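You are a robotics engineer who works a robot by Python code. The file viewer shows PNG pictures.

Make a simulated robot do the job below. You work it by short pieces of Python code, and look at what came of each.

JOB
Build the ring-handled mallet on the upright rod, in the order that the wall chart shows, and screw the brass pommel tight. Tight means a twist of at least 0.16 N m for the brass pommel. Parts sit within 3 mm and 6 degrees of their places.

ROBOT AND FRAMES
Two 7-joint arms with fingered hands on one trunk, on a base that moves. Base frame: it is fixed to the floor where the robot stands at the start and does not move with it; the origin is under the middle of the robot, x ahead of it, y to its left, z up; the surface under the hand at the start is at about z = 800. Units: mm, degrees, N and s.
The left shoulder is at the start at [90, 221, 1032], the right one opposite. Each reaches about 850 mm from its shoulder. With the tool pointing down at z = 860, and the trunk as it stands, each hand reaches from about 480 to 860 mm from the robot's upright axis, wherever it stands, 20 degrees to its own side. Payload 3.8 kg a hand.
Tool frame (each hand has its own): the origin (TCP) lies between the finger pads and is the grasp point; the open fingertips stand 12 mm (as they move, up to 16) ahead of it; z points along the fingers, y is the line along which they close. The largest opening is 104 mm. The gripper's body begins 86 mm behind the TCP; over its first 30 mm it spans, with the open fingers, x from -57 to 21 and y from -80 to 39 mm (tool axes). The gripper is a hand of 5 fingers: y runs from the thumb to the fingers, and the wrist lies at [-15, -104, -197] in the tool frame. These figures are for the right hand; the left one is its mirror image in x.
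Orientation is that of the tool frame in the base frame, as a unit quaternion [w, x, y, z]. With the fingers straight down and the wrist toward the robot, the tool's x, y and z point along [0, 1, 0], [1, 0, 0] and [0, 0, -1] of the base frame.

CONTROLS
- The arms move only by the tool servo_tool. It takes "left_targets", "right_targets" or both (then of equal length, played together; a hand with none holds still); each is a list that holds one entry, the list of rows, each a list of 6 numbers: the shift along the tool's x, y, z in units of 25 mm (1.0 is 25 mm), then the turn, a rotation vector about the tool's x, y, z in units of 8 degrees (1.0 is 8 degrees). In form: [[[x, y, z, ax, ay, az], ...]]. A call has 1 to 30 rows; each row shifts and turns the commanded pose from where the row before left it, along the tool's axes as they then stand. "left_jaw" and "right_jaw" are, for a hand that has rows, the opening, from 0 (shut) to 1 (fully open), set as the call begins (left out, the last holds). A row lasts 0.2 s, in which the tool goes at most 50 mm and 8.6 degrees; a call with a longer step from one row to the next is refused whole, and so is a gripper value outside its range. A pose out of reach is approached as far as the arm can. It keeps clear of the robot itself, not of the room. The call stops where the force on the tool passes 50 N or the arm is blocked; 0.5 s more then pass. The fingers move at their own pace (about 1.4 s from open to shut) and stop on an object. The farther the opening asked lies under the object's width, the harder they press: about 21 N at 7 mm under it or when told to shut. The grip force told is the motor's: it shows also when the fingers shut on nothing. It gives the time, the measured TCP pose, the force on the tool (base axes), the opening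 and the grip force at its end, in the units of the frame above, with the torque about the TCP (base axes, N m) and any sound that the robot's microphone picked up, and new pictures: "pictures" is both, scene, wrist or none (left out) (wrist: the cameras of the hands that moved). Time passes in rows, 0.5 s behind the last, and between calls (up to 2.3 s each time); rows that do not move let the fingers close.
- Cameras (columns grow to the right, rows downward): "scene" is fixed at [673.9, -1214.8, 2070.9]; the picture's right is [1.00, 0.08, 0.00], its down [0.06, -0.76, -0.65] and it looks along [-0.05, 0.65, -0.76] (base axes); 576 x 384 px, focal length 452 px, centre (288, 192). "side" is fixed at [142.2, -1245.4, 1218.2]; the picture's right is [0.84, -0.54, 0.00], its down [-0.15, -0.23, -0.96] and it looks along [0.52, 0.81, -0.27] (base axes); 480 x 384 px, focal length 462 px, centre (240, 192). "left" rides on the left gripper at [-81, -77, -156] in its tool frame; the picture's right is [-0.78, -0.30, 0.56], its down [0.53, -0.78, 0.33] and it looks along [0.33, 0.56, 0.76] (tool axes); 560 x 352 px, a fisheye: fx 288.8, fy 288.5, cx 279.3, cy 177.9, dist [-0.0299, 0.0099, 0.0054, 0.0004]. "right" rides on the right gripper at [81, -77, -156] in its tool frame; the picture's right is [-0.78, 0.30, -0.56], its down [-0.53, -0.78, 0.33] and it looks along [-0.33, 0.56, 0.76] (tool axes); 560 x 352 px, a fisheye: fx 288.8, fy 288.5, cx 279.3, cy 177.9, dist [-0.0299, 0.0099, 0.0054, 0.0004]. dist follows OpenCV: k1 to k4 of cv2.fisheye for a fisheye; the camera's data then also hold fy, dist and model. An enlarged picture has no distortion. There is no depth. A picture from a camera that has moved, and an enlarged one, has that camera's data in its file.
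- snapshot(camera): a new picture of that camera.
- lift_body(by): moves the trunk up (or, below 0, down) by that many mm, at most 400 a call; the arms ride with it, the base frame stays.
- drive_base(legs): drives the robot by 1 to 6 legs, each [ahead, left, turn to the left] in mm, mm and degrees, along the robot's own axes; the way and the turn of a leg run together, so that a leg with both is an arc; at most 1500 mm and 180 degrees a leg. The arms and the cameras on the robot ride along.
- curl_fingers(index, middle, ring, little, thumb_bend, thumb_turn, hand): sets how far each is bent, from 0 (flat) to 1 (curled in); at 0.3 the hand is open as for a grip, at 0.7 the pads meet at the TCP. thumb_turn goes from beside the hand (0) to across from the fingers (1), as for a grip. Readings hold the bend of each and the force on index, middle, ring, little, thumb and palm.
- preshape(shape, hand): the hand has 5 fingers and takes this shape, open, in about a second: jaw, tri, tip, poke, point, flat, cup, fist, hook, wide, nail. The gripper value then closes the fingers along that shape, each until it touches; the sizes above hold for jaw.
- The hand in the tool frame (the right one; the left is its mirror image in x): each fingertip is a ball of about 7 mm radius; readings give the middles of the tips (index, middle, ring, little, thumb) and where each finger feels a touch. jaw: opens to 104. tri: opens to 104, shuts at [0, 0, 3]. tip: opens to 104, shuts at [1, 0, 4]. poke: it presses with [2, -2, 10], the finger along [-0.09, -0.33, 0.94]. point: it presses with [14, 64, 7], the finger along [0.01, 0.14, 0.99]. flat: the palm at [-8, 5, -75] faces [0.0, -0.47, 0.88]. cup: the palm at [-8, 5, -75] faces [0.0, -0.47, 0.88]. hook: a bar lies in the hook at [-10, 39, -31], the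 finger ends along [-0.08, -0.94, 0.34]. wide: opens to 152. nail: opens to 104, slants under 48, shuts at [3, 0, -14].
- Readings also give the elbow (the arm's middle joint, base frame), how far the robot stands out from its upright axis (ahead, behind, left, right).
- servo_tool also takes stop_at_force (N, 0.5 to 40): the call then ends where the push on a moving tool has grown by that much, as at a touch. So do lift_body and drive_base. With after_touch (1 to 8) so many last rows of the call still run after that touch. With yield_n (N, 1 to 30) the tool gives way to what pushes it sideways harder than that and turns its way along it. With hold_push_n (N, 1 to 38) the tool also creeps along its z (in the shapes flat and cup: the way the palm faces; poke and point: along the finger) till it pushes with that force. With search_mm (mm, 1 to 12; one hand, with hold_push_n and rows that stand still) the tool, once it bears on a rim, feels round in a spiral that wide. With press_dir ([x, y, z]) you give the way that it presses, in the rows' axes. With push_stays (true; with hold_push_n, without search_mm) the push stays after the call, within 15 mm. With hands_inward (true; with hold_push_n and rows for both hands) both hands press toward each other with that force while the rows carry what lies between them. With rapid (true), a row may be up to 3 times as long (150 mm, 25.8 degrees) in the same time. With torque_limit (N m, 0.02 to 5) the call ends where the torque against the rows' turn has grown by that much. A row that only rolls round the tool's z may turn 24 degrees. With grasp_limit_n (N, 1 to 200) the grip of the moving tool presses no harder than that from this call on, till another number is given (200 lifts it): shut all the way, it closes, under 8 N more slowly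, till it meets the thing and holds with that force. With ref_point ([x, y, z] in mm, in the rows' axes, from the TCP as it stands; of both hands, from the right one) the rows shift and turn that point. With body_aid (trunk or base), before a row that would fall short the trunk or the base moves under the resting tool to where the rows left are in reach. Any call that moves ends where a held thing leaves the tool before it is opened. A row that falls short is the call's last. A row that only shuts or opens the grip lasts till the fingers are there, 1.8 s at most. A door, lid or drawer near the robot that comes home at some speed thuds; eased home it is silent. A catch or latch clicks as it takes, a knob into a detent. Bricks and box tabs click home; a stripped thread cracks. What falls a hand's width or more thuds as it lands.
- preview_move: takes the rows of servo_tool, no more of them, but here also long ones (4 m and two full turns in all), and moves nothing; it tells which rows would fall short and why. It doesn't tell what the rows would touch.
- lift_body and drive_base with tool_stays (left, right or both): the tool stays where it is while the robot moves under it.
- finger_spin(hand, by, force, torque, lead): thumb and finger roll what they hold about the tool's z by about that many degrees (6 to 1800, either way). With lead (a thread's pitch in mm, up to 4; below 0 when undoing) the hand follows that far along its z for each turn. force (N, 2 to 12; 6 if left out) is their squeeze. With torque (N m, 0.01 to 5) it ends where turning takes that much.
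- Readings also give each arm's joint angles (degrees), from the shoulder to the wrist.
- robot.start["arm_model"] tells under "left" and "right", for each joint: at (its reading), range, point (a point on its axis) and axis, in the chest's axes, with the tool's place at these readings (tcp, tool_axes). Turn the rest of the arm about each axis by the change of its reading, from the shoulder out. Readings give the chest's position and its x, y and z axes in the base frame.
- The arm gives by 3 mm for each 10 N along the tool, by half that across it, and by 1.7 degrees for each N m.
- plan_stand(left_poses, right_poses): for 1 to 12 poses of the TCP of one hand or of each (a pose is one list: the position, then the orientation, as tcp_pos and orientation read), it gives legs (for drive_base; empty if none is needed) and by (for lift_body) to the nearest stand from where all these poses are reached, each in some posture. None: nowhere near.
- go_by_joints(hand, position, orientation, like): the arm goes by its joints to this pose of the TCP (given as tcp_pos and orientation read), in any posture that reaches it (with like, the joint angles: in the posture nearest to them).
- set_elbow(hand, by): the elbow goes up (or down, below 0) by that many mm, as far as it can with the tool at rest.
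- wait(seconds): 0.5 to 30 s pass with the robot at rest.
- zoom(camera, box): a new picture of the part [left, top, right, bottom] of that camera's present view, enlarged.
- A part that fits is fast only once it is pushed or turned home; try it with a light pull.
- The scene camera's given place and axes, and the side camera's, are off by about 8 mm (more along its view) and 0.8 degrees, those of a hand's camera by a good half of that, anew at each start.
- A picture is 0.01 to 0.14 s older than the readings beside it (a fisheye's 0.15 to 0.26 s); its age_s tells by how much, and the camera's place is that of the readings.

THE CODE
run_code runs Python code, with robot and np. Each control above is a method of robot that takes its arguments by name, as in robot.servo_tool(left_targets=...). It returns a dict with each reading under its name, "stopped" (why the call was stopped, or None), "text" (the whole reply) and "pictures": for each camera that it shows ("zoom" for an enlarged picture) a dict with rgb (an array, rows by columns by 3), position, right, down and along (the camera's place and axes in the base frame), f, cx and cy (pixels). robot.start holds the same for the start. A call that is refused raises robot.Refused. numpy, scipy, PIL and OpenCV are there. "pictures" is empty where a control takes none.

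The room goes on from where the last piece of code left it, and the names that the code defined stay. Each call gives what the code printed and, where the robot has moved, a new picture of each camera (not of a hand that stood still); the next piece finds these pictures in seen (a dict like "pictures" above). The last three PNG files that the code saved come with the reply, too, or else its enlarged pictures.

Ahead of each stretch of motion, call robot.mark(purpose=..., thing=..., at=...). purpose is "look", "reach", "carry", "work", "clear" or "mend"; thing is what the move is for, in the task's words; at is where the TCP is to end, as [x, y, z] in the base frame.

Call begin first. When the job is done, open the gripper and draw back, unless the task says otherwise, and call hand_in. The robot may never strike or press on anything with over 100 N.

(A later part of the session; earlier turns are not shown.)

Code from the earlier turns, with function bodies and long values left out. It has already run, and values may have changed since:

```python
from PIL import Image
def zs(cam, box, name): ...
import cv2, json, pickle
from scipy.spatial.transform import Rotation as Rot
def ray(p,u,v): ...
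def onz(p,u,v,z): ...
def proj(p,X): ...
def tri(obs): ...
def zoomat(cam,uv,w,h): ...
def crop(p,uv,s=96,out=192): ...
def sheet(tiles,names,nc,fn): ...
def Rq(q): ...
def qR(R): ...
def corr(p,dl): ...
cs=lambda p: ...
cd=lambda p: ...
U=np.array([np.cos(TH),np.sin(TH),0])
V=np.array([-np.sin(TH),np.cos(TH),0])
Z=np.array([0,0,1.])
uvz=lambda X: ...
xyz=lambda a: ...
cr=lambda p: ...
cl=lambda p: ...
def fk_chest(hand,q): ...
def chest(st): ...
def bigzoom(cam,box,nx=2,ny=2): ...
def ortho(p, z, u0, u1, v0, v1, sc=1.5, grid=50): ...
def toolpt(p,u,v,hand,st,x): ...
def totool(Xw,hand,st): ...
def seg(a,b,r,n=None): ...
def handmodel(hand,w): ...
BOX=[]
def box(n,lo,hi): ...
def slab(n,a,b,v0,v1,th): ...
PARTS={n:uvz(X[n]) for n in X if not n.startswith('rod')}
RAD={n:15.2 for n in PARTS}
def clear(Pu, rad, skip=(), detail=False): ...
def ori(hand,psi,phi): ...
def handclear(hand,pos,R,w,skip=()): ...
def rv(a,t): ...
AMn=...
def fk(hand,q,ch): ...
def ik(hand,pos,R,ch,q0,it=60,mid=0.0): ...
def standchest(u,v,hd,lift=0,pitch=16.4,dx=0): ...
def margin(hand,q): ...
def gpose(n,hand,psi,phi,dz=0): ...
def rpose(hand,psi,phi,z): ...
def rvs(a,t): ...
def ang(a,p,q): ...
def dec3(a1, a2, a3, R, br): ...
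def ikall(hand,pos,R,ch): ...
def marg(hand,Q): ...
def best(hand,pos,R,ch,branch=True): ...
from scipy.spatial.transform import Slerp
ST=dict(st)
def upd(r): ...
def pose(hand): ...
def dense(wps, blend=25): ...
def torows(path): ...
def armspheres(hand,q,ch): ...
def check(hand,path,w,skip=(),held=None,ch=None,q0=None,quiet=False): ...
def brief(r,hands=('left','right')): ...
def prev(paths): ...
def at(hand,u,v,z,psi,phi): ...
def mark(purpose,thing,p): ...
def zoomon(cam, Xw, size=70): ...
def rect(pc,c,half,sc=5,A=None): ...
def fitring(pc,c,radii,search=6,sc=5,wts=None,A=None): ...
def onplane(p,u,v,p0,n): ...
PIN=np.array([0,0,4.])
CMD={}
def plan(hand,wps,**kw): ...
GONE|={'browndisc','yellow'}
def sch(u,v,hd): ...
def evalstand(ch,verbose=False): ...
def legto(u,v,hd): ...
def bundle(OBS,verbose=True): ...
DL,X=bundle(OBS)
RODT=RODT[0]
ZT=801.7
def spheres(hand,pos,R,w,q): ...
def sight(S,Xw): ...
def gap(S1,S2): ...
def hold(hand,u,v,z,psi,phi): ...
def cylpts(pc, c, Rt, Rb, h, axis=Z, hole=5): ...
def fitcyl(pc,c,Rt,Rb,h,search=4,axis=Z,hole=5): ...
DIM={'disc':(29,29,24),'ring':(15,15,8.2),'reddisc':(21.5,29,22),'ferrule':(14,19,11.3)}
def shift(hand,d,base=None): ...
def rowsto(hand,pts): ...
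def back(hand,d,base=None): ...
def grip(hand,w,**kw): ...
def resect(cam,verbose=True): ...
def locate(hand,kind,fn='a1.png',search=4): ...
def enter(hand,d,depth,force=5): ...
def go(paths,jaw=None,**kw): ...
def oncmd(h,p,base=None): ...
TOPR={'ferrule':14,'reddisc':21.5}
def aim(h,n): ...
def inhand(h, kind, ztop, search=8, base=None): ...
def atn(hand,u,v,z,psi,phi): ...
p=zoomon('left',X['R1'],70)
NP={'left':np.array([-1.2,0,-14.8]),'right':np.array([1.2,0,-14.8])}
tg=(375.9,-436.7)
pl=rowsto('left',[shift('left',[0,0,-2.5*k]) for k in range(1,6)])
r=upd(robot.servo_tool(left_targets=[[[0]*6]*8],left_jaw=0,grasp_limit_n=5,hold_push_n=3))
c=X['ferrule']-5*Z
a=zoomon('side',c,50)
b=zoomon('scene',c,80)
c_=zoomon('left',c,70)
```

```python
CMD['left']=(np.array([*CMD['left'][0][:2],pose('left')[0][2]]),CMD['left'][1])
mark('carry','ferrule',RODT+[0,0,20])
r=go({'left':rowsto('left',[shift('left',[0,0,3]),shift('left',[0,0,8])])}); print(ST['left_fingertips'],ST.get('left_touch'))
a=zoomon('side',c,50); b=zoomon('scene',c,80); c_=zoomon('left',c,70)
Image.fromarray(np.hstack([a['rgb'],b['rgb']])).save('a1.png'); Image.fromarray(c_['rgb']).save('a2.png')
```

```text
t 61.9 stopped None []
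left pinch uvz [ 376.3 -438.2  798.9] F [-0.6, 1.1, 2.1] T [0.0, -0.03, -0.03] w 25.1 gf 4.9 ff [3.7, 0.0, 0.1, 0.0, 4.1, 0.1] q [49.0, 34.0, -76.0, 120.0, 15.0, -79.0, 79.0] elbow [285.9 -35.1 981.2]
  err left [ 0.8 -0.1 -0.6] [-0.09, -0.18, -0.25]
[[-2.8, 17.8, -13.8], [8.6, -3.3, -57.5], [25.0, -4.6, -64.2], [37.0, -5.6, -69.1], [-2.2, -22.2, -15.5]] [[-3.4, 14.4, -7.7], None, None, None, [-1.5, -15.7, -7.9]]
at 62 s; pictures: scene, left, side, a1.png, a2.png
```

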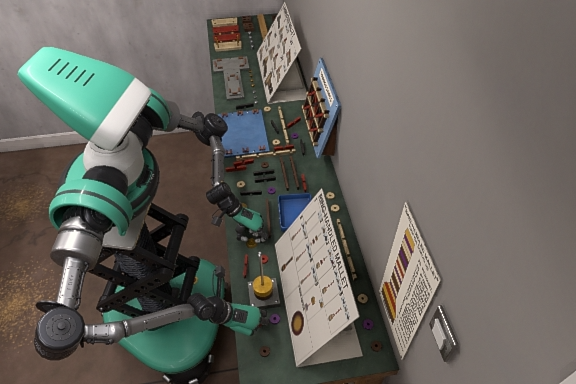

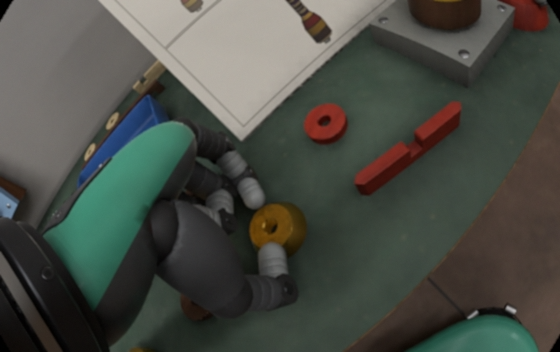

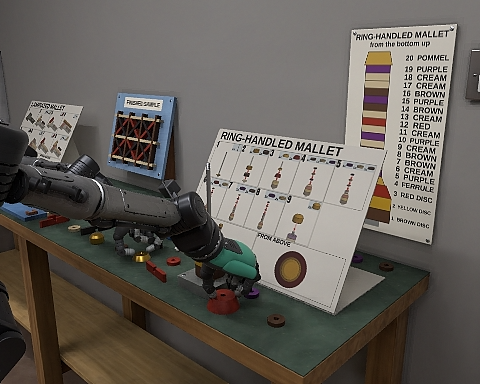

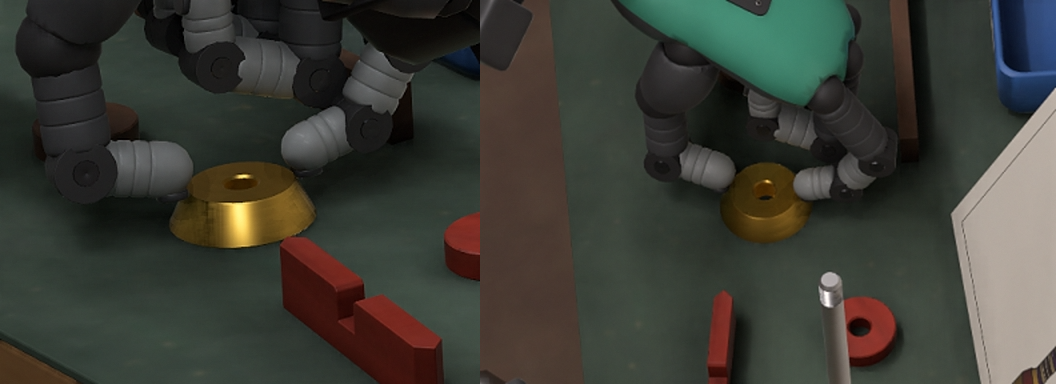

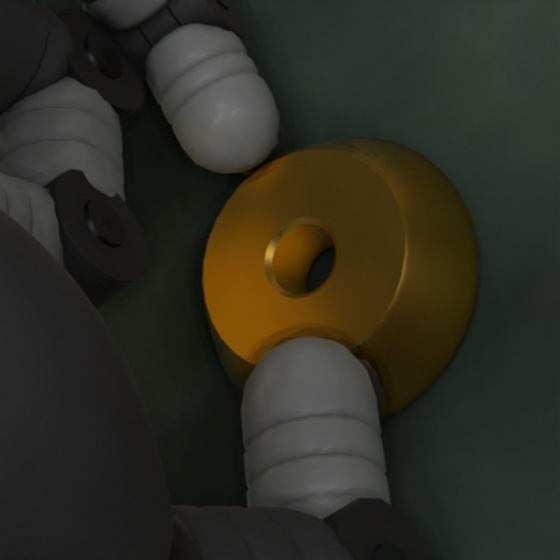

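```python
def oris(chi,pitch=0):
    c,s=np.cos(np.radians(chi)),np.sin(np.radians(chi)); z=xyz([c,s,0]); y=-Z; R=np.stack([np.cross(y,z),y,z],1)
    return R@Rot.from_euler('x',pitch,degrees=True).as_matrix()
def ats(u,v,z,chi,pitch=0): R=oris(chi,pitch); return xyz([u,v,z])-R@PIN,R
ch=chest(ST)
def show(h,ps):
    Q,E,d=ikall(h,*ps,ch)
    if not len(Q): return '-'
    ok=(np.sign(Q[:,5])==np.sign(AMn[h]['at'][5]))
    out=[]
    for m_ in (ok,~ok):
        if m_.any(): mm=marg(h,Q[m_]); k=mm.argmax(); out.append(f'{int(mm[k])}:{np.round(Q[m_][k]).astype(int).tolist()}')
        else: out.append('-')
    return ' | '.join(out)
for h,v,chis in [('right',-717,(-15,0,20,40,60)),('right',-436,(40,60,75)),('left',-436,(-75,-60,-40,-20))]:
    for chi in chis:
        ps=ats(279,v,810,chi); print(h,v,chi,handclear(h,*ps,44,('reddisc','ferrule')),show(h,ps))
for h,chis in [('right',(-15,0,20,40,60)),('left',(-75,-60,-40))]:
    for chi in chis:
        for z in (1075,915):
            ps=ats(376,-642,z,chi); print('rod',h,chi,z,handclear(h,*ps,22,('rod',)),show(h,ps))
print(ST['left_joint angles'],ST['right_joint angles'])
```

```text
right -717 -15 (21.4, 'idx', 'table') 10:[-39, 70, -10, 134, 154, 45, 89] | 10:[-39, 70, -10, 134, -26, -45, -91]
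right -717 0 (21.0, 'idx', 'table') 13:[-52, 116, -11, 130, 132, 50, 140] | 13:[-52, 116, -11, 130, -48, -50, -40]
right -717 20 (18.5, 'idx', 'table') 22:[-39, 32, 22, 122, -101, 43, -55] | 22:[-43, 117, -21, 122, -82, -37, -19]
right -717 40 (14.0, 'idx', 'table') 34:[-7, 97, -40, 109, 10, 25, -136] | 34:[-24, 30, 26, 109, 88, -70, 105]
right -717 60 (8.0, 'idx', 'table') 48:[35, 87, -70, 95, -25, 48, -116] | 47:[-19, 60, 6, 95, 117, -66, 86]
right -436 40 (14.0, 'idx', 'table') 9:[75, 60, -130, 135, 150, 34, 86] | 9:[75, 60, -130, 135, -30, -34, -94]
right -436 60 (8.0, 'idx', 'table') 16:[31, 69, -74, 128, -114, 18, -28] | 16:[31, 69, -74, 128, 66, -18, 152]
right -436 75 (3.1, 'idx', 'table') 23:[19, 62, -53, 120, -86, 39, -65] | 23:[19, 62, -53, 120, 94, -39, 115]
left -436 -75 (3.1, 'idx', 'table') 13:[70, 51, -122, 131, -18, -33, -104] | 13:[-33, -7, -14, 131, -148, 64, -65]
left -436 -60 (8.0, 'idx', 'table') 11:[78, 36, -134, 132, -22, -60, -81] | 6:[74, 38, -130, 132, 158, 58, 95]
left -436 -40 (14.0, 'idx', 'table') 15:[-29, 14, -44, 129, -34, -44, -155] | 15:[-34, 8, -40, 129, 148, 40, 16]
left -436 -20 (18.5, 'idx', 'table') 23:[-31, 1, -49, 120, -64, -52, -132] | 23:[-31, 1, -49, 120, 116, 52, 48]
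rod right -15 1075 (99.0, 'tip', 'table') -
rod right -15 915 (5.2, 'idx', 'stack') - | 3:[-50, 141, 20, 141, 8, -67, -46]
rod right 0 1075 (99.0, 'tip', 'table') -
rod right 0 915 (5.1, 'idx', 'stack') 1:[-16, 24, -1, 141, -162, 61, 7] | 3:[-40, 143, 4, 141, -13, -51, -38]
rod right 20 1075 (99.0, 'tip', 'table') 1:[9, 144, -16, 142, 94, 9, -154] | 1:[9, 144, -16, 142, -86, -9, 26]
rod right 20 915 (4.8, 'idx', 'stack') 10:[-32, 137, -7, 134, 130, 32, 154] | 10:[-32, 137, -7, 134, -50, -32, -26]
rod right 40 1075 (99.0, 'tip', 'table') 14:[8, 130, -17, 129, 11, 25, -91] | 14:[20, 112, -20, 129, 146, -28, 127]
rod right 40 915 (3.9, 'idx', 'stack') 22:[-29, 119, -5, 122, 43, 15, -143] | 22:[-29, 123, -6, 122, -127, -18, 29]
rod right 60 1075 (99.0, 'tip', 'table') 30:[-4, 114, 0, 113, -15, 48, -83] | 30:[37, 85, -26, 113, 130, -62, 123]
rod right 60 915 (1.9, 'idx', 'stack') 37:[6, 49, 1, 107, -83, 75, -64] | 37:[6, 49, 1, 107, 97, -75, 116]
rod left -75 1075 (99.0, 'tip', 'table') 33:[97, 20, -89, 111, 58, -47, -137] | 33:[90, 19, -82, 111, -124, 53, 39]
rod left -75 915 (0.9, 'idx', 'stack') 40:[80, 18, -98, 104, 33, -38, -131] | 17:[69, 19, -88, 104, -146, 43, 37]
rod left -60 1075 (99.0, 'tip', 'table') 32:[94, 13, -86, 112, 43, -64, -118] | 32:[108, 12, -97, 112, -132, 55, 73]
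rod left -60 915 (2.1, 'idx', 'stack') 35:[69, 13, -91, 105, 18, -57, -119] | 6:[101, 4, -119, 105, -158, 46, 97]
rod left -40 1075 (99.0, 'tip', 'table') 23:[100, 0, -90, 106, 40, -81, -95] | 23:[100, 0, -90, 106, -140, 81, 85]
rod left -40 915 (4.1, 'idx', 'stack') 24:[64, 1, -90, 99, 7, -78, -105] | 14:[101, -9, -118, 99, -149, 66, 109]
[49.0, 33.9, -75.8, 119.6, 14.9, -79.1, 78.8] [41.0, 86.8, -61.8, 120.0, -132.4, 30.2, -111.3]
at 62 s; pictures: none, as the robot has not moved
```

```python
def profile(pc,v,z,u0=280,u1=300,hw=12):
    us=np.arange(u0,u1,0.1); vs=np.arange(v-hw,v+hw,1.); uu,vv=np.meshgrid(us,vs); Pw=uu[...,None]*U+vv[...,None]*V+z*Z
    uv=proj(pc,Pw.reshape(-1,3)).reshape(*uu.shape,2).astype(np.float32); im=cv2.remap(pc['rgb'],uv[...,0],uv[...,1],cv2.INTER_LINEAR)
    return us,im.astype(float).mean(0)
tiles=[];names=[]
GONE|={'reddisc','ferrule'}
fr=resect('right'); fl=resect('left')
for cam,v in [('right',-690),('right',-600),('left',-470),('left',-520),('scene',-450),('scene',-850),('side',-450),('side',-720),('side',-850)]:
    c=xyz([290,v,ZT]); p=zoomon(cam,c,40); pc={'right':fr,'left':fl}.get(cam,lambda p:corr(p,DL[cam]))(p)
    im=rect(pc,c,15,10); im=(255*(im/255.)**0.7).astype(np.uint8)
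    for k in range(0,301,50): im[k:k+1,:12]=255
    im[150,::6]=255
    tiles.append(im); names.append(f'{cam} {v}')
sheet(tiles,names,3,'a1.png')
```

```text
resect right [('P1', [-0.9, -0.8]), ('R1', [-0.6, -2.8])] shift [-0.2  0.7  1.4] [0.09, -0.02, 0.09] rms 0.08
resect left [('R1', [-1.6, -0.5])] shift [0.8 0.5 0.5] [0.04, -0.06, 0.03] rms 0.05
at 62 s; pictures: a1.png
```

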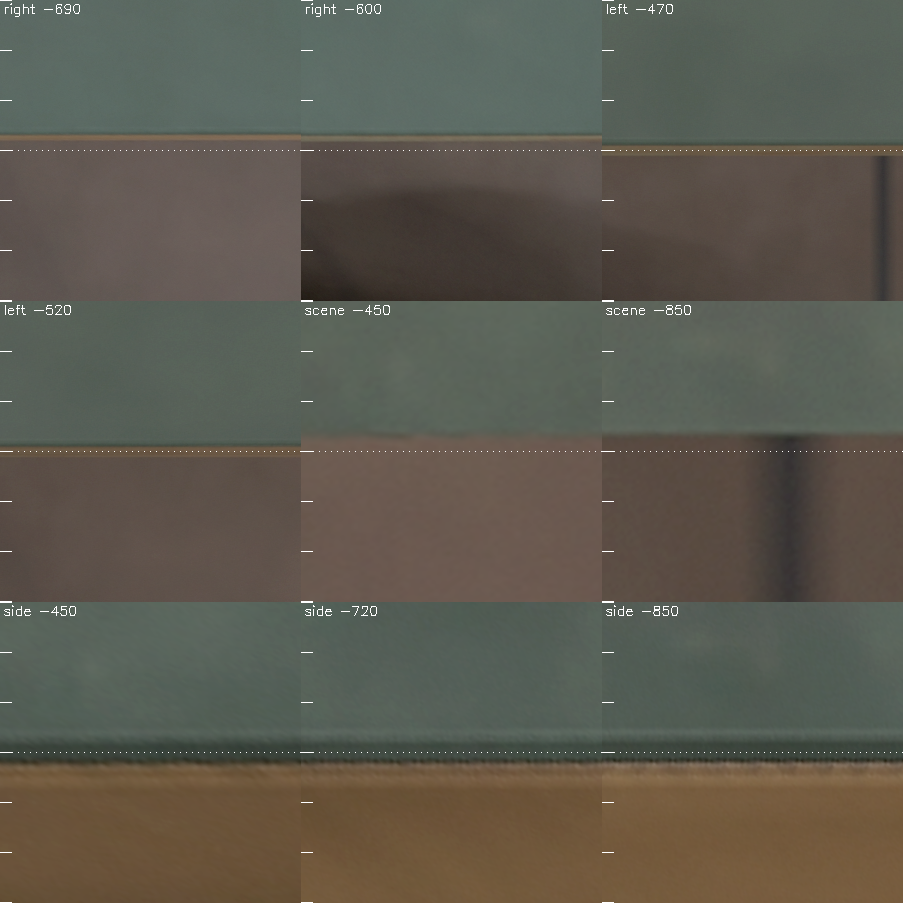

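```python
EDGE=291.6
BOX[:]=[b for b in BOX if b[0]!='table']; box('table',(EDGE,-932,758),(737,1150,ZT))
mark('mend','red disc and ferrule',CMD['right'][0])
r=upd(robot.servo_tool(left_targets=[[[0]*6]],right_targets=[[[0]*6]],left_jaw=47/104,right_jaw=62/104)); brief(r)
def where(h,n,fix,search=10):
    p=zoomon(h,X[n],2*RAD[n]+40); c_,s_,vis=fitring(fix(p),X[n],[5,TOPR.get(n,14.9)],search=search)
    # the same point in the commanded frame of that hand
    pc=fix(p); q=oncmd(h,p); d=c_-pc['position']; cc=q['position']+sum((d@pc[k])*q[k] for k in('right','down','along'))
    X[n]=c_; PARTS[n]=uvz(c_); print(n,'map',uvz(c_),'commanded frame',uvz(cc),'score',round(s_,2)); return uvz(cc),vis
TOPR['reddisc']=21.2
cR,v1=where('right','reddisc',resect('right')); cL,v2=where('left','ferrule',resect('left')); sheet([v1,v2],['red','ferrule'],2,'a1.png')
pr=plan('right',[at('right',cR[0],cR[1],814,-22,21),at('right',292,-717,814,0,21)],n=10,blend=0); check('right',pr,62,('reddisc',))
pl=plan('left',[atn('left',cL[0],cL[1],810.5,-18,8),atn('left',294,-450,810.5,-10,8)],n=10,blend=0); print(check('left',[(p+R@[0,0,-18],R) for p,R in pl],60,('ferrule',),quiet=True))
prev({'left':pl,'right':pr})
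```

```text
t 63.7 stopped None []
left pinch uvz [ 376.  -437.1  799.1] F [-0.5, -0.3, 0.1] T [-0.01, 0.04, -0.04] w 48.0 gf 0.0 ff [0.0, 0.1, 0.0, 0.0, 0.0, 0.1] q [49.0, 34.0, -76.0, 120.0, 15.0, -79.0, 79.0] elbow [285.9 -35.1 981.2]
right pinch uvz [ 349.5 -720.9  826. ] F [0.6, -0.6, 0.6] T [0.05, 0.02, -0.02] w 60.9 gf 0.1 ff [0.0, 0.0, 0.1, 0.0, 0.0, 0.0] q [41.0, 87.0, -62.0, 120.0, -132.0, 30.0, -111.0] elbow [ -72.5 -843.8 1143.4]
resect right [('R1', [-2.4, -2.7])] shift [0.8 0.8 1.1] [0.15, -0.07, -0.01] rms 0.08
reddisc map [ 350.  -716.1  823.8] commanded frame [ 347.8 -717.9  821.9] score 0.89
resect left [('R1', [-3.0, -0.2])] shift [1.5 0.5 1. ] [0.04, -0.12, 0.04] rms 0.09
ferrule map [ 375.4 -438.9  813.1] commanded frame [ 372.6 -440.1  814.6] score 0.86
right 10 rows {'hand': ((10.9, 'tip', 'P1'), 1), 'arm': (172, 'rod', 1), 'margin': [24, 25, 25, 25, 25, 25, 18, 2, 14, 14], 'q': [-33.0, 132.0, -16.0, 117.0, -99.0, -20.0, -133.0]}
{'hand': ((18.2, 'idx', 'table'), 2), 'arm': (74, 'bar12', 10), 'margin': [22, 22, 21, 20, 19, 19, 18, 17, 17, 17], 'q': [36.0, 24.0, -75.0, 127.0, -1.0, -98.0, 84.0]}
preview: every row is in reach
left fingertips at the last pose, as now bent (base frame): [[427.0, -360.0, 808.0], [392.0, -348.0, 839.0], [387.0, -332.0, 846.0], [385.0, -319.0, 851.0], [365.0, -365.0, 808.0]]
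right fingertips at the last pose, as now bent (base frame): [[494.0, -608.0, 818.0], [498.0, -623.0, 812.0], [463.0, -669.0, 862.0], [465.0, -682.0, 864.0], [421.0, -634.0, 816.0]]
at 64 s; pictures: scene, right, left, side, a1.png
```

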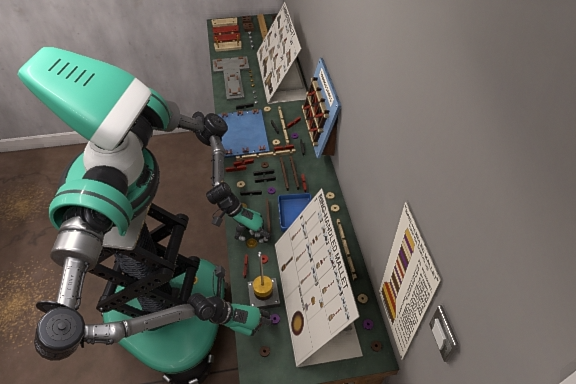

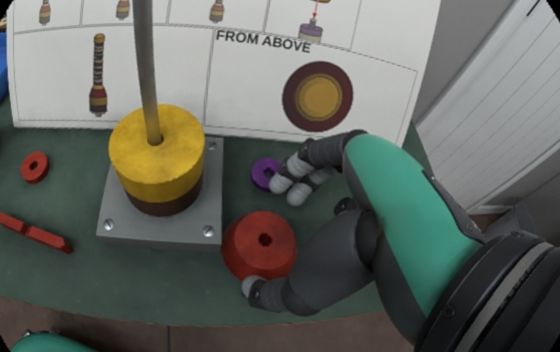

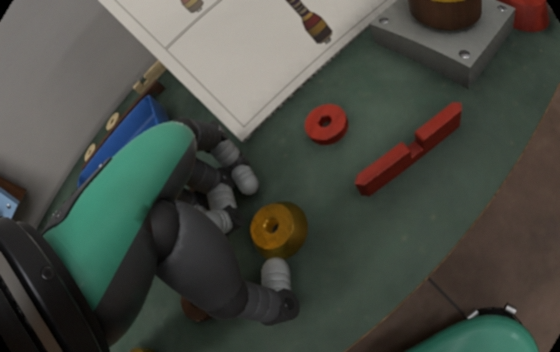

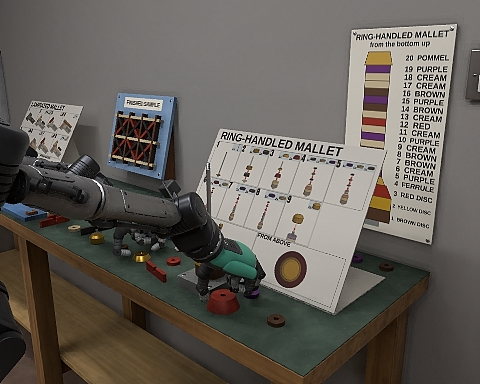

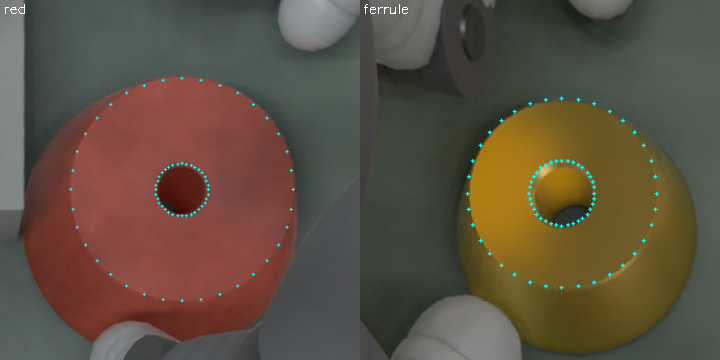

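```python
pr=plan('right',[at('right',347.3,-717.8,811,-18,8)],n=3); pl=plan('left',[atn('left',373.5,-439.5,810.8,-18,8)],n=3)
mark('reach','red disc and ferrule',pr[-1][0])
r=go({'left':pl,'right':pr})
grip('left',0,grasp_limit_n=2.5); print(ST['left_fingertips'],ST.get('left_touch'))
pr=plan('right',[at('right',292,-718.5,811,-12,8)],n=10); pl=plan('left',[atn('left',298,-450,810.8,-10,8)],n=10)
check('right',pr,62,('reddisc',))
mark('work','red disc and ferrule',pr[-1][0])
r=go({'left':pl,'right':pr})
def fixedloc(n,guess,search=6):
    Rt,Rb,h=DIM[n] if n in DIM else DIM['ring']; obs=[];tiles=[];sc_=[]
    for cam in('side','scene'):
        pc=corr(zoomon(cam,guess-Z*h*.6,2*Rb+36),DL[cam]); cuv,s_,vis=fitcyl(pc,guess,Rt,Rb,h,search); obs.append((pc,*cuv)); tiles.append(vis); sc_.append(round(s_,2))
    print(n,'side',uvz(onz(*obs[0],guess[2])),'scene',uvz(onz(*obs[1],guess[2])),'both',uvz(tri(obs)[0]),sc_); return tiles
DIM['ferrule']=(14.4,19.3,11.4); DIM['reddisc']=(21.2,29,22.1)
X['reddisc']=xyz([299.5,-718,823.8]); X['ferrule']=xyz([299.5,-449,813.1])
cR,v1=where('right','reddisc',resect('right')); cL,v2=where('left','ferrule',resect('left'))
t1=fixedloc('reddisc',X['reddisc']); t2=fixedloc('ferrule',X['ferrule'])
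sheet([cv2.resize(v1,(400,400))]+t1+[cv2.resize(v2,(400,400))]+t2,['red','side','scene','ferrule','side','scene'],3,'a1.png')
```

```text
t 64.7 stopped None []
left pinch uvz [ 374.4 -441.2  791.3] F [0.5, 0.2, 1.0] T [-0.03, 0.03, 0.02] w 48.0 gf 0.0 ff [0.0, 0.0, 0.1, 0.0, 0.3, 0.1] q [48.0, 33.0, -76.0, 119.0, 14.0, -78.0, 79.0] elbow [278.5 -41.  982.3]
right pinch uvz [ 346.6 -720.   813.2] F [-0.8, -0.7, 0.3] T [-0.03, -0.04, 0.0] w 60.9 gf 0.0 ff [0.0, 0.1, 0.0, 0.1, 0.1, 0.1] q [42.0, 81.0, -62.0, 122.0, -141.0, 44.0, -115.0] elbow [ -50.7 -843.3 1123.4]
  err left [ 1.3 -0.3 -0.7] [0.01, -0.13, -0.25]
  err right [-0.7 -2.2  2.2] [-0.47, -0.0, -0.11]
t 66.0 stopped None []
left pinch uvz [ 373.7 -438.9  792.1] F [0.4, 0.7, 1.7] T [0.0, -0.01, 0.0] w 31.2 gf 2.8 ff [3.0, 0.0, 0.1, 0.1, 3.7, 0.0] q [48.0, 33.0, -76.0, 119.0, 14.0, -79.0, 79.0] elbow [278.5 -41.  982.3]
[[-1.2, 21.8, -13.9], [8.7, -2.8, -50.0], [25.1, -7.0, -58.4], [35.9, -8.5, -65.1], [-0.4, -25.8, -13.7]] [[-1.9, 16.7, -7.5], None, None, None, [0.0, -20.3, -6.9]]
right 10 rows {'hand': ((8.0, 'tip', 'P1'), 1), 'arm': (145, 'rod', 1), 'margin': [22, 21, 20, 20, 19, 18, 17, 16, 16, 16], 'q': [-38.0, 80.0, 16.0, 128.0, -137.0, 39.0, -130.0]}
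t 68.5 stopped None []
left pinch uvz [ 298.1 -450.3  792. ] F [1.1, 0.0, 2.5] T [0.0, 0.05, 0.01] w 32.0 gf 2.1 ff [3.7, 0.0, 0.0, 0.0, 2.6, 0.1] q [43.0, 26.0, -82.0, 124.0, 2.0, -94.0, 91.0] elbow [256.5 -64.7 947.8]
right pinch uvz [ 289.8 -719.7  812.7] F [-0.2, -0.2, 0.6] T [0.0, 0.01, -0.03] w 61.0 gf 0.0 ff [0.1, 0.0, 0.0, 0.1, 0.1, 0.0] q [38.0, 93.0, -64.0, 129.0, -143.0, 34.0, -115.0] elbow [ -88.6 -841.1 1168.6]
  err left [0.4 1.2 0. ] [-0.19, -0.35, -0.44]
  err right [-2.2 -1.1  1.7] [-0.49, -0.09, -0.51]
resect right [('P1', [-3.6, 0.3]), ('R1', [-4.0, -3.2])] shift [0.6 0.5 2. ] [0.14, -0.13, 0.0] rms 0.07
reddisc map [ 302.7 -710.2  823.8] commanded frame [ 300.1 -711.2  820.9] score 0.78
resect left [('R1', [-4.7, 0.1])] shift [1.1 0.1 1.6] [0.04, -0.16, 0.02] rms 0.09
ferrule map [ 297.5 -449.8  813.1] commanded frame [ 296.1 -451.6  813.2] score 0.86
reddisc side [ 303.2 -709.7  823.8] scene [ 297.8 -716.   823.8] both [ 297.5 -717.4  828.5] [np.float64(0.6), np.float64(0.23)]
ferrule side [ 298.7 -449.9  813.1] scene [ 298.7 -450.1  813.1] both [ 298.6 -450.1  813.1] [np.float64(0.77), np.float64(0.75)]
at 69 s; pictures: scene, right, left, side, a1.png
```

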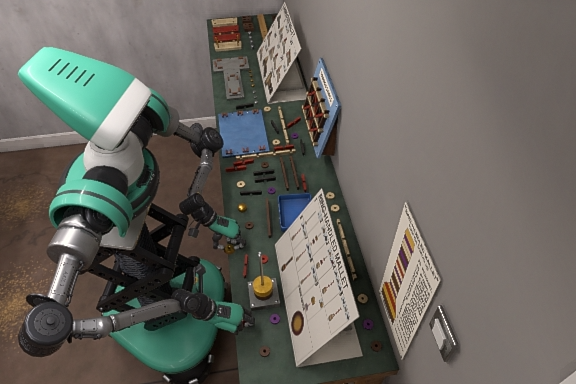

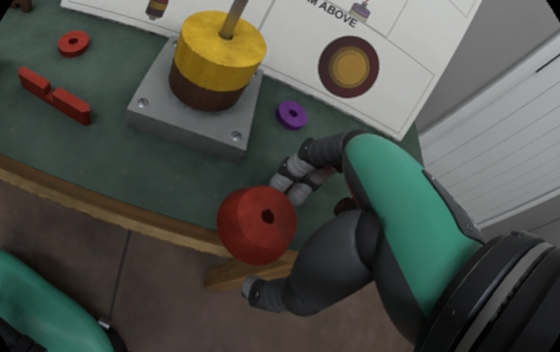

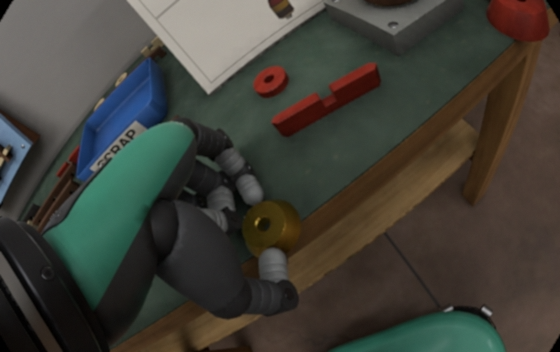

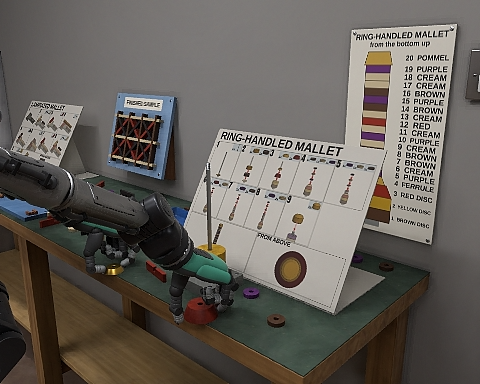

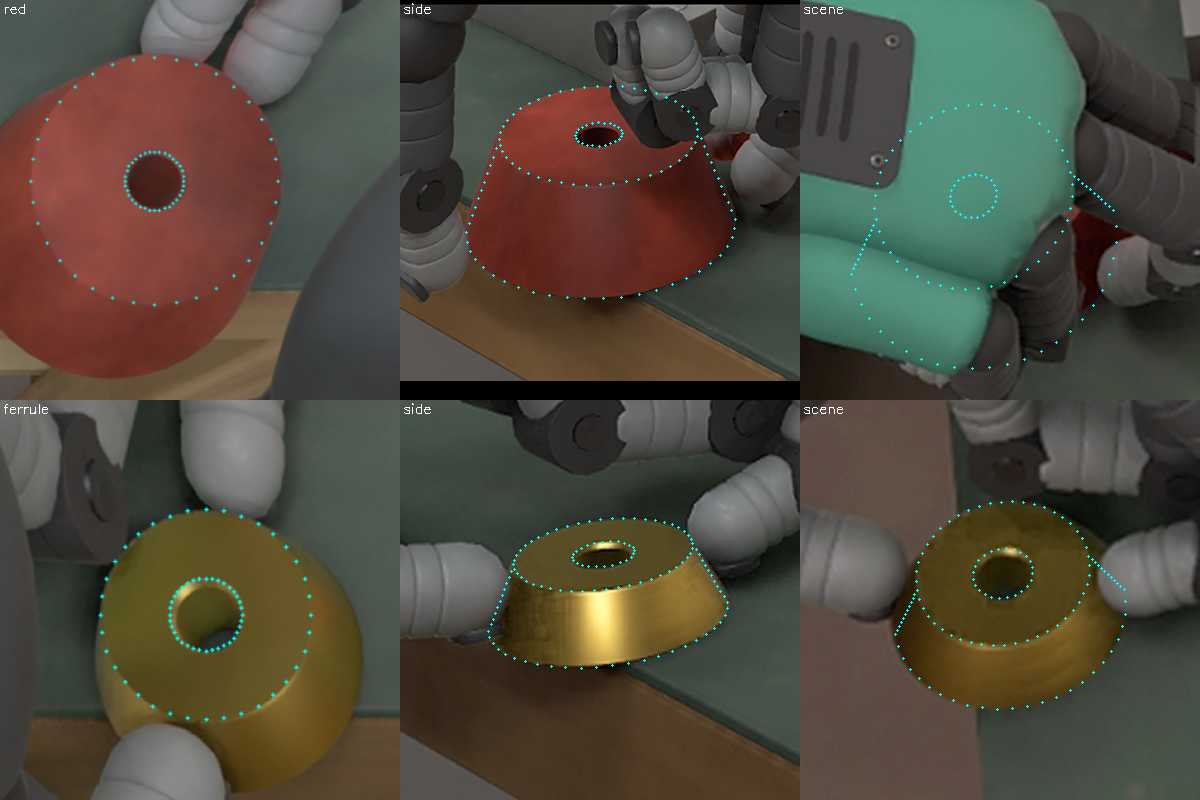

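```python
pr=rowsto('right',[shift('right',np.array([-5.3,2.2,0])*k/3) for k in(1,2,3)]); pl=rowsto('left',[shift('left',np.array([-3.6,0,0])*k/3) for k in(1,2,3)])
mark('work','red disc and ferrule',pr[-1][0])
r=go({'left':pl,'right':pr})
X['reddisc']=xyz([297.7,-708.5,823.8]); X['ferrule']=xyz([295.1,-450,813.1])
cR,v1=where('right','reddisc',resect('right'))
t1=fixedloc('reddisc',X['reddisc'],3); t2=fixedloc('ferrule',xyz([295.1,-450,813.1]),3)
sheet([cv2.resize(v1,(400,400))]+t1[:1]+t2,['red','side','side','scene'],2,'a1.png')
```

```text
t 69.5 stopped None []
left pinch uvz [ 293.3 -449.7  791.8] F [0.8, 0.0, 3.1] T [-0.04, 0.01, -0.02] w 32.0 gf 2.4 ff [3.9, 0.0, 0.1, 0.1, 2.3, 0.1] q [42.0, 26.0, -82.0, 125.0, 2.0, -94.0, 91.0] elbow [259.2 -66.7 946.8]
right pinch uvz [ 286.2 -717.8  812.2] F [0.7, -0.3, 0.0] T [0.0, -0.02, -0.01] w 61.0 gf 0.0 ff [0.3, 0.1, 0.0, 0.1, 0.0, 0.0] q [38.0, 94.0, -64.0, 130.0, -144.0, 33.0, -114.0] elbow [ -93.6 -841.8 1169.9]
  err left [-0.9  1.8 -0.2] [-0.19, -0.35, -0.44]
  err right [-0.6 -1.5  1.2] [-0.49, -0.09, -0.51]
resect right [('P1', [-3.6, 0.4]), ('R1', [-3.7, -0.6])] shift [ 2.1 -0.   0.5] [0.05, -0.15, -0.02] rms 0.07
reddisc map [ 297.8 -709.   823.8] commanded frame [ 294.7 -709.4  821.2] score 0.76
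reddisc side [ 298.  -708.5  823.8] scene [ 294.5 -711.7  823.8] both [ 294.5 -712.9  826.7] [np.float64(0.61), np.float64(0.18)]
ferrule side [ 295.1 -450.   813.1] scene [ 295.  -450.2  813.1] both [ 295.  -450.3  813.2] [np.float64(0.77), np.float64(0.74)]
at 70 s; pictures: scene, right, left, side, a1.png
```

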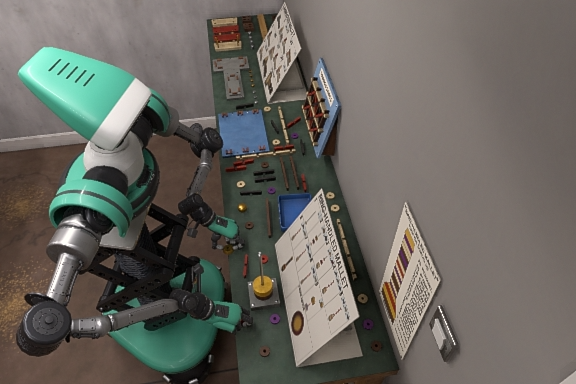

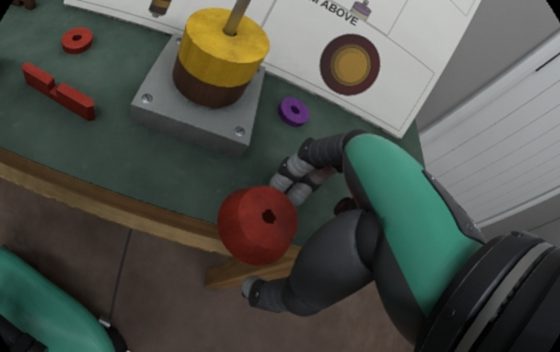

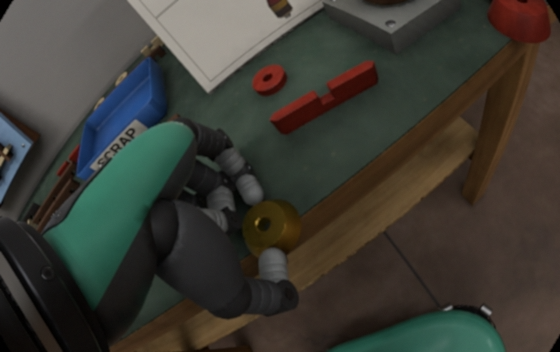

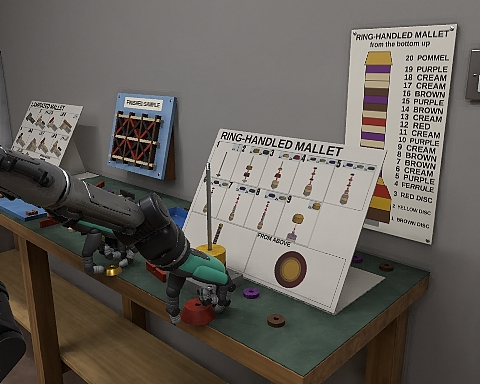

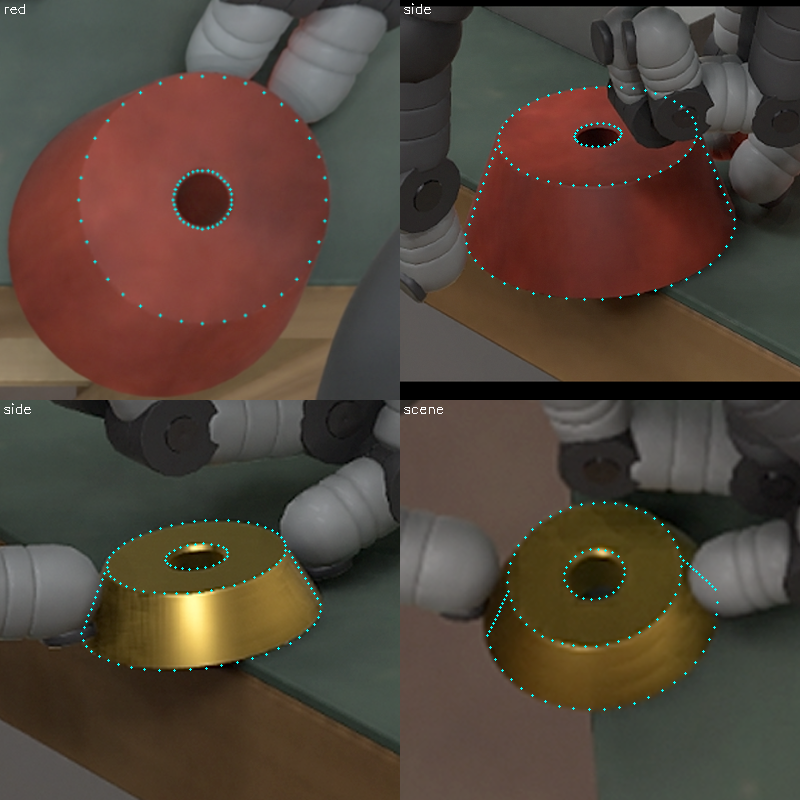

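```python
X['reddisc']=xyz([297.9,-708.8,823.8]); X['ferrule']=xyz([295,-450.2,813.1]); GONE-={'reddisc','ferrule'}
for n in('reddisc','ferrule'): PARTS[n]=uvz(X[n])
mark('clear','ferrule and red disc',shift('left',[20,40,60])[0])
grip('left',47)
p3=PARTS['P3']
pl=plan('left',[shift('left',[0,0,28])+(0.5,),at('left',380,-340,880,-30,10),at('left',p3[0]-2,p3[1],862,-40,12)],n=10,blend=14)
pr=plan('right',[shift('right',[3,-1,6])+(0.3,),shift('right',[3,-4,30])+(0.5,),at('right',270,-770,880,10,14)],n=10,blend=10)
check('left',[(p+R@[0,0,-18],R) for p,R in pl],60,('ferrule',));check('right',pr,62)
prev({'left':pl,'right':pr})
```

```text
t 70.8 stopped None []
left pinch uvz [ 294.4 -449.7  789.9] F [-0.3, 0.1, -0.2] T [0.0, 0.01, -0.02] w 47.8 gf 0.0 ff [0.1, 0.0, 0.0, 0.0, 0.0, 0.0] q [42.0, 26.0, -82.0, 125.0, 2.0, -94.0, 91.0] elbow [259.2 -66.7 946.8]
left 10 rows {'hand': ((23.5, 'idx', 'table'), 1), 'arm': (73, 'bar12', 1), 'margin': [16, 14, 8, 5, 5, 7, 11, 18, 23, 25], 'q': [42.0, 79.0, -48.0, 118.0, 80.0, -46.0, 13.0]}
right 10 rows {'hand': ((-5.9, 'tip', 'reddisc'), 1), 'arm': (180, 'reddisc', 1), 'margin': [14, 14, 13, 13, 15, 17, 12, 8, 7, 8], 'q': [-16.0, 139.0, -29.0, 117.0, -132.0, -27.0, -109.0]}
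preview: every row is in reach
left fingertips at the last pose, as now bent (base frame): [[541.0, -102.0, 879.0], [518.0, -73.0, 910.0], [522.0, -55.0, 915.0], [527.0, -43.0, 919.0], [486.0, -75.0, 879.0]]
right fingertips at the last pose, as now bent (base frame): [[482.0, -658.0, 884.0], [488.0, -674.0, 880.0], [459.0, -719.0, 933.0], [463.0, -731.0, 937.0], [414.0, -697.0, 883.0]]
at 71 s; pictures: scene, left, side
```

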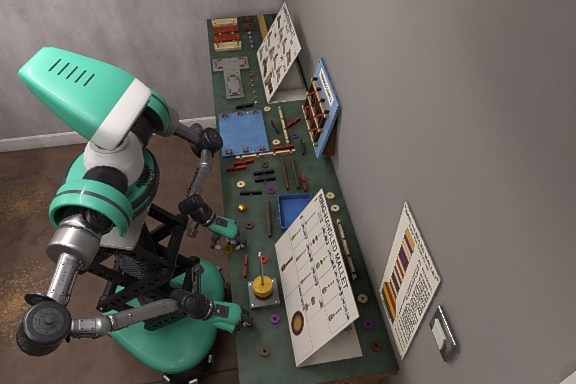

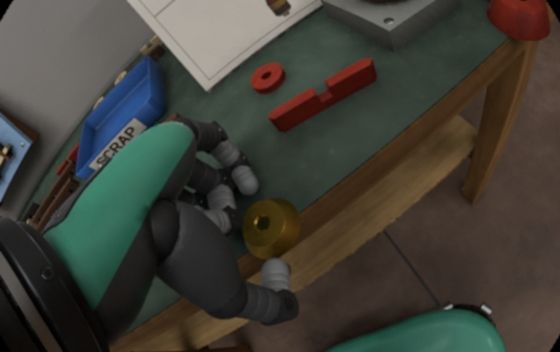

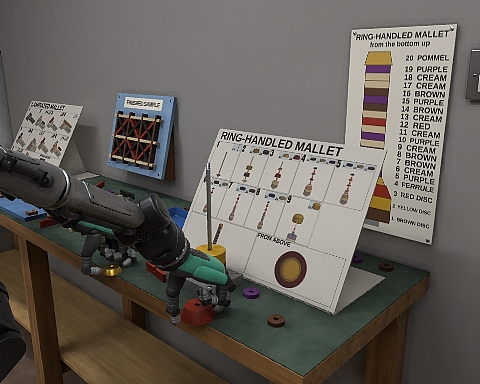

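```python
def dp(hand,path,q0=None,ch=None,verbose=True):
    ch=ch or chest(ST); Qp=np.array([ST[hand+'_joint angles'] if q0 is None else q0],float); C=np.zeros(1); hist=[]
    for i,(p,R) in enumerate(path[1:]):
        Q,E,d=ikall(hand,p,R,ch)
        if not len(Q): print('no IK at row',i+1,d); return None
        T_=((Q[:,None]-Qp[None])**2).sum(2)+C[None]; k=T_.argmin(1); C=T_.min(1)+3*np.maximum(0,15-marg(hand,Q))**2; hist.append((Q,k)); Qp=Q
    j=C.argmin(); out=[]
    for Q,k in hist[::-1]: out.append(Q[j]); j=k[j]
    out=np.array(out[::-1]); stp=np.abs(np.diff(np.vstack([ST[hand+'_joint angles'] if q0 is None else q0,out]),axis=0)).max()
    if verbose: print('cost',int(C.min()),'max step',int(stp),'min margin',int(marg(hand,out).min()),'min|q6|',int(np.abs(out[:,5]).min()),'end',np.round(out[-1]).astype(int).tolist())
    return out
for chi in (45,55,65):
  for mid in [(270,-760,875,0,8),(280,-740,870,20,0),(280,-740,870,40,0)]:
    c,s=np.cos(np.radians(chi)),np.sin(np.radians(chi))
    pth=plan('right',[shift('right',[3,-4,30])+(0.5,),at('right',*mid),ats(281-55*c-10,-709-55*s,830,chi)],n=28)
    print(chi,mid,check('right',pth[3:],104,quiet=True)['hand'],end=' '); dp('right',pth)
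```

```text
45 (270, -760, 875, 0, 8) ((17.9, 'idx', 'table'), 15) cost 3514 max step 22 min margin 6 min|q6| 28 end [95, 106, -130, 107, -28, 41, -111]
45 (280, -740, 870, 20, 0) ((10.7, 'idx', 'table'), 16) cost 3930 max step 25 min margin 9 min|q6| 3 end [-28, 116, -35, 107, -141, -44, 19]
45 (280, -740, 870, 40, 0) ((6.7, 'tip', 'reddisc'), 13) cost 5173 max step 24 min margin 8 min|q6| 5 end [-39, 124, -32, 107, -127, -51, 11]
55 (270, -760, 875, 0, 8) ((12.2, 'idx', 'table'), 16) cost 3822 max step 21 min margin 7 min|q6| 27 end [1, 99, -46, 99, -5, 48, -130]
55 (280, -740, 870, 20, 0) ((5.3, 'idx', 'table'), 17) cost 5214 max step 20 min margin 7 min|q6| 3 end [-42, 121, -24, 99, -144, -54, 21]
55 (280, -740, 870, 40, 0) ((2.4, 'idx', 'table'), 18) cost 5126 max step 24 min margin 7 min|q6| 2 end [-44, 124, -25, 99, -140, -56, 18]
65 (270, -760, 875, 0, 8) ((5.9, 'idx', 'table'), 17) cost 3645 max step 20 min margin 6 min|q6| 24 end [-27, 90, -7, 90, -24, 60, -121]
65 (280, -740, 870, 20, 0) ((-0.6, 'idx', 'table'), 18) cost 7611 max step 20 min margin 5 min|q6| 3 end [-52, 128, -18, 90, -145, -63, 21]
65 (280, -740, 870, 40, 0) ((-3.4, 'idx', 'table'), 19) cost 6278 max step 24 min margin 6 min|q6| 2 end [-52, 128, -18, 90, -145, -63, 21]
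at 71 s; pictures: none, as the robot has not moved
```

```python
pl=plan('left',[shift('left',[0,0,28])+(0.5,),at('left',400,-360,870,-35,10),at('left',p3[0]-2,p3[1],858,-40,12)],n=10,blend=14)
pr=plan('right',[shift('right',[3,-1,6])+(0.3,),shift('right',[3,-4,30])+(0.5,),at('right',275,-755,875,-3,8)],n=10,blend=10)
print(check('left',pl[5:],104,quiet=True)['hand'],check('right',pr[8:],104,quiet=True)['hand'])
mark('clear','ferrule and red disc',pr[-1][0])
r=go({'left':pl,'right':pr})
r=upd(robot.preshape(shape='tip',hand='right'))
r=upd(robot.preshape(shape='tip',hand='left'))
t1=fixedloc('reddisc',X['reddisc'],3); t2=fixedloc('ferrule',X['ferrule'],3)
chi=55; c,s=np.cos(np.radians(chi)),np.sin(np.radians(chi))
pr=plan('right',[ats(281.4-40*c-4,-709-40*s,812,chi)],step=38)
check('right',pr,50); dp('right',pr); prev({'right':pr})
```

```text
((16.2, 'tip', 'tray'), 5) ((47.0, 'tip', 'reddisc'), 1)
t 73.6 stopped None []
left pinch uvz [ 474.6 -215.1  858.1] F [-0.7, -1.3, -0.7] T [-0.02, 0.02, -0.01] w 47.9 gf 0.2 ff [0.0, 0.1, 0.0, 0.1, 0.0, 0.0] q [51.0, 79.0, -61.0, 117.0, 79.0, -41.0, 13.0] elbow [ 208.6  130.1 1118.9]
right pinch uvz [ 272.9 -755.1  876.3] F [1.2, -0.8, -1.3] T [0.02, -0.01, -0.01] w 60.9 gf 0.1 ff [0.0, 0.1, 0.0, 0.0, 0.0, 0.0] q [36.0, 107.0, -56.0, 129.0, -104.0, 24.0, -153.0] elbow [-122.9 -827.1 1231.5]
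  err left [ 1.6 -0.1  0.1] [0.02, -0.32, -0.31]
  err right [-2.1 -0.1  1.3] [-0.47, -0.27, -0.57]
reddisc side [ 297.8 -708.4  823.8] scene [ 298.9 -707.7  823.8] both [ 298.8 -707.2  822.9] [np.float64(0.63), np.float64(0.23)]
ferrule side [ 294.5 -450.1  813.1] scene [ 294.7 -450.4  813.1] both [ 294.6 -450.1  813. ] [np.float64(0.68), np.float64(0.85)]
right 21 rows {'hand': ((10.7, 'idx', 'table'), 14), 'arm': (170, 'table', 19), 'margin': [17, 18, 19, 20, 22, 24, 26, 28, 31, 34, 36, 23, 35, 17, 28, 10, 20, 42, 13, 0, 39], 'q': [68.0, 92.0, -108.0, 97.0, -18.0, 46.0, -121.0]}
cost 1425 max step 9 min margin 17 min|q6| 21 end [-23, 96, -22, 97, -7, 45, -129]
preview: every row is in reach
right fingertips at the last pose, as now bent (base frame): [[428.0, -660.0, 756.0], [401.0, -702.0, 817.0], [383.0, -704.0, 821.0], [370.0, -706.0, 822.0], [427.0, -660.0, 873.0]]
at 78 s; pictures: scene, right, left, side, 612_zoom.png, 614_zoom.png, 616_zoom.png
```

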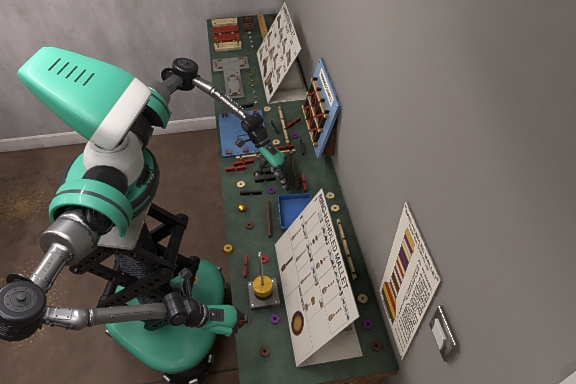

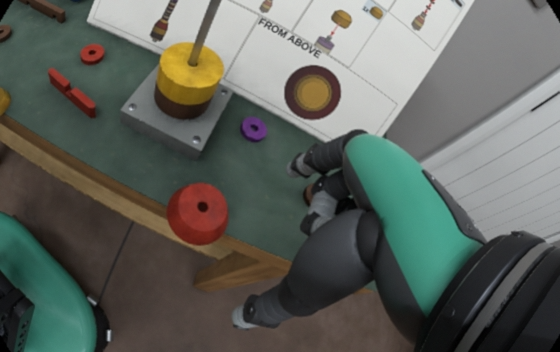

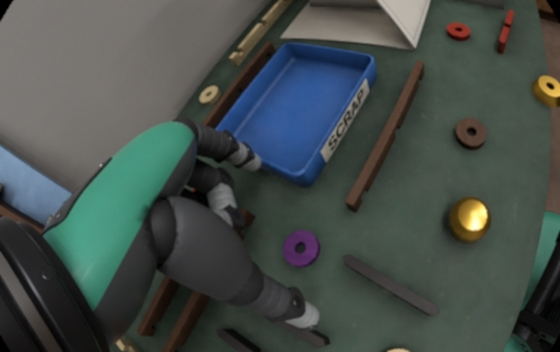

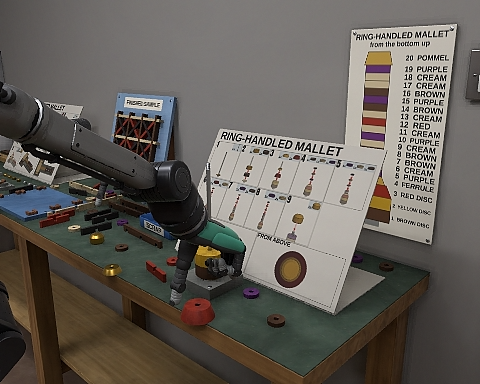

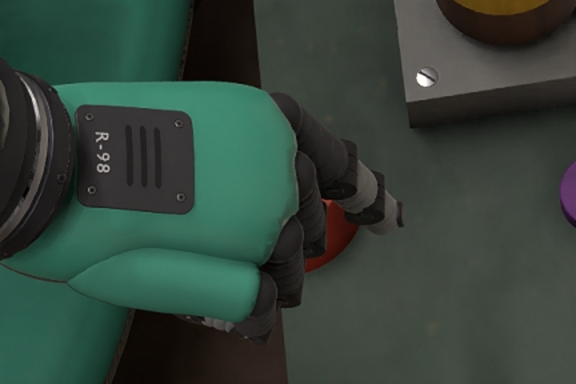

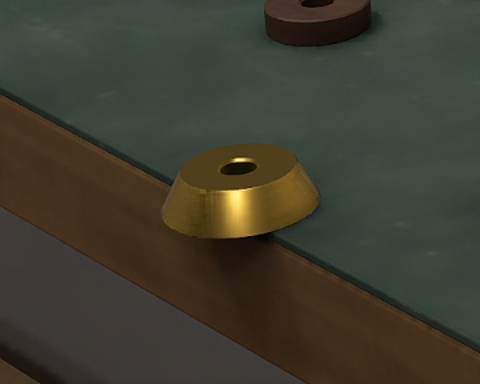

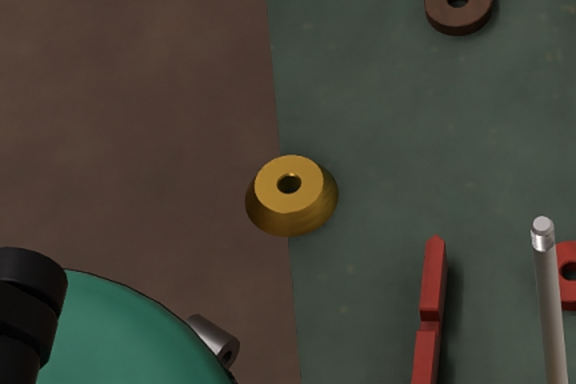

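```python
X['ferrule']=xyz([294.6,-450.2,813.1]); PARTS['ferrule']=uvz(X['ferrule'])
end=ats(281.4-40*c-4,-709-40*s,812,chi); p0,Ra=CMD['right']; Rm=Slerp([0,1],Rot.from_matrix([Ra,end[1]]))(0.55).as_matrix()
pr=plan('right',[(p0*0.45+end[0]*0.55+xyz([-14,0,8]),Rm),end],step=38,blend=60)
print(check('right',pr,48,quiet=True)['hand'])
mark('reach','red disc',ats(281.4,-709,812,chi)[0])
r=go({'right':pr},{'right':46}); print(ST['right_fingertips'])
def tipsview(h,cams,fn='a2.png',extra=None,size=70):
    tips=CMD[h][0]+np.array(ST[h+'_fingertips'])@CMD[h][1].T; c=(tips[0]+tips[4])/2 if extra is None else extra; tiles=[]
    for cam in cams:
        p=zoomon(cam,c,size); pc=oncmd(cam,p) if cam in CMD else corr(p,DL[cam]); depth=(c-pc['position'])@pc['along']; s_=size*p['f']/depth; c_=proj(pc,c)
        t=(255*(crop(p,c_,s=s_,out=500)/255.)**0.75).astype(np.uint8)
        for i in(0,4): cv2.circle(t,tuple(int(round(a)) for a in (proj(pc,tips[i])-c_)*500/s_+250),int(7*500/size*depth/((tips[i]-pc['position'])@pc['along'])),(255,0,0),1)
        tiles.append(t)
    sheet(tiles,cams,len(cams),fn)
tipsview('right',['scene','side','right'],extra=xyz([275,-725,812]),size=110)
```

```text
((18.7, 'tip', 'reddisc'), 21)
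t 83.0 stopped None []
right pinch uvz [ 252.6 -741.1  813.6] F [-0.1, -0.2, 0.3] T [0.02, 0.0, 0.02] w 45.0 gf 0.0 ff [0.1, 0.0, 0.1, 0.1, 0.0, 0.1] q [30.0, 93.0, -70.0, 98.0, -15.0, 45.0, -123.0] elbow [ -93.3 -844.2 1160.2]
  err right [-1.9  0.7  1.6] [-0.4, 0.09, -0.14]
[[-0.2, 29.8, 4.1], [-8.9, -3.8, -47.4], [-24.9, -7.0, -54.7], [-37.1, -7.5, -62.1], [0.1, -30.7, 2.5]]
at 84 s; pictures: scene, right, side, a2.png
```

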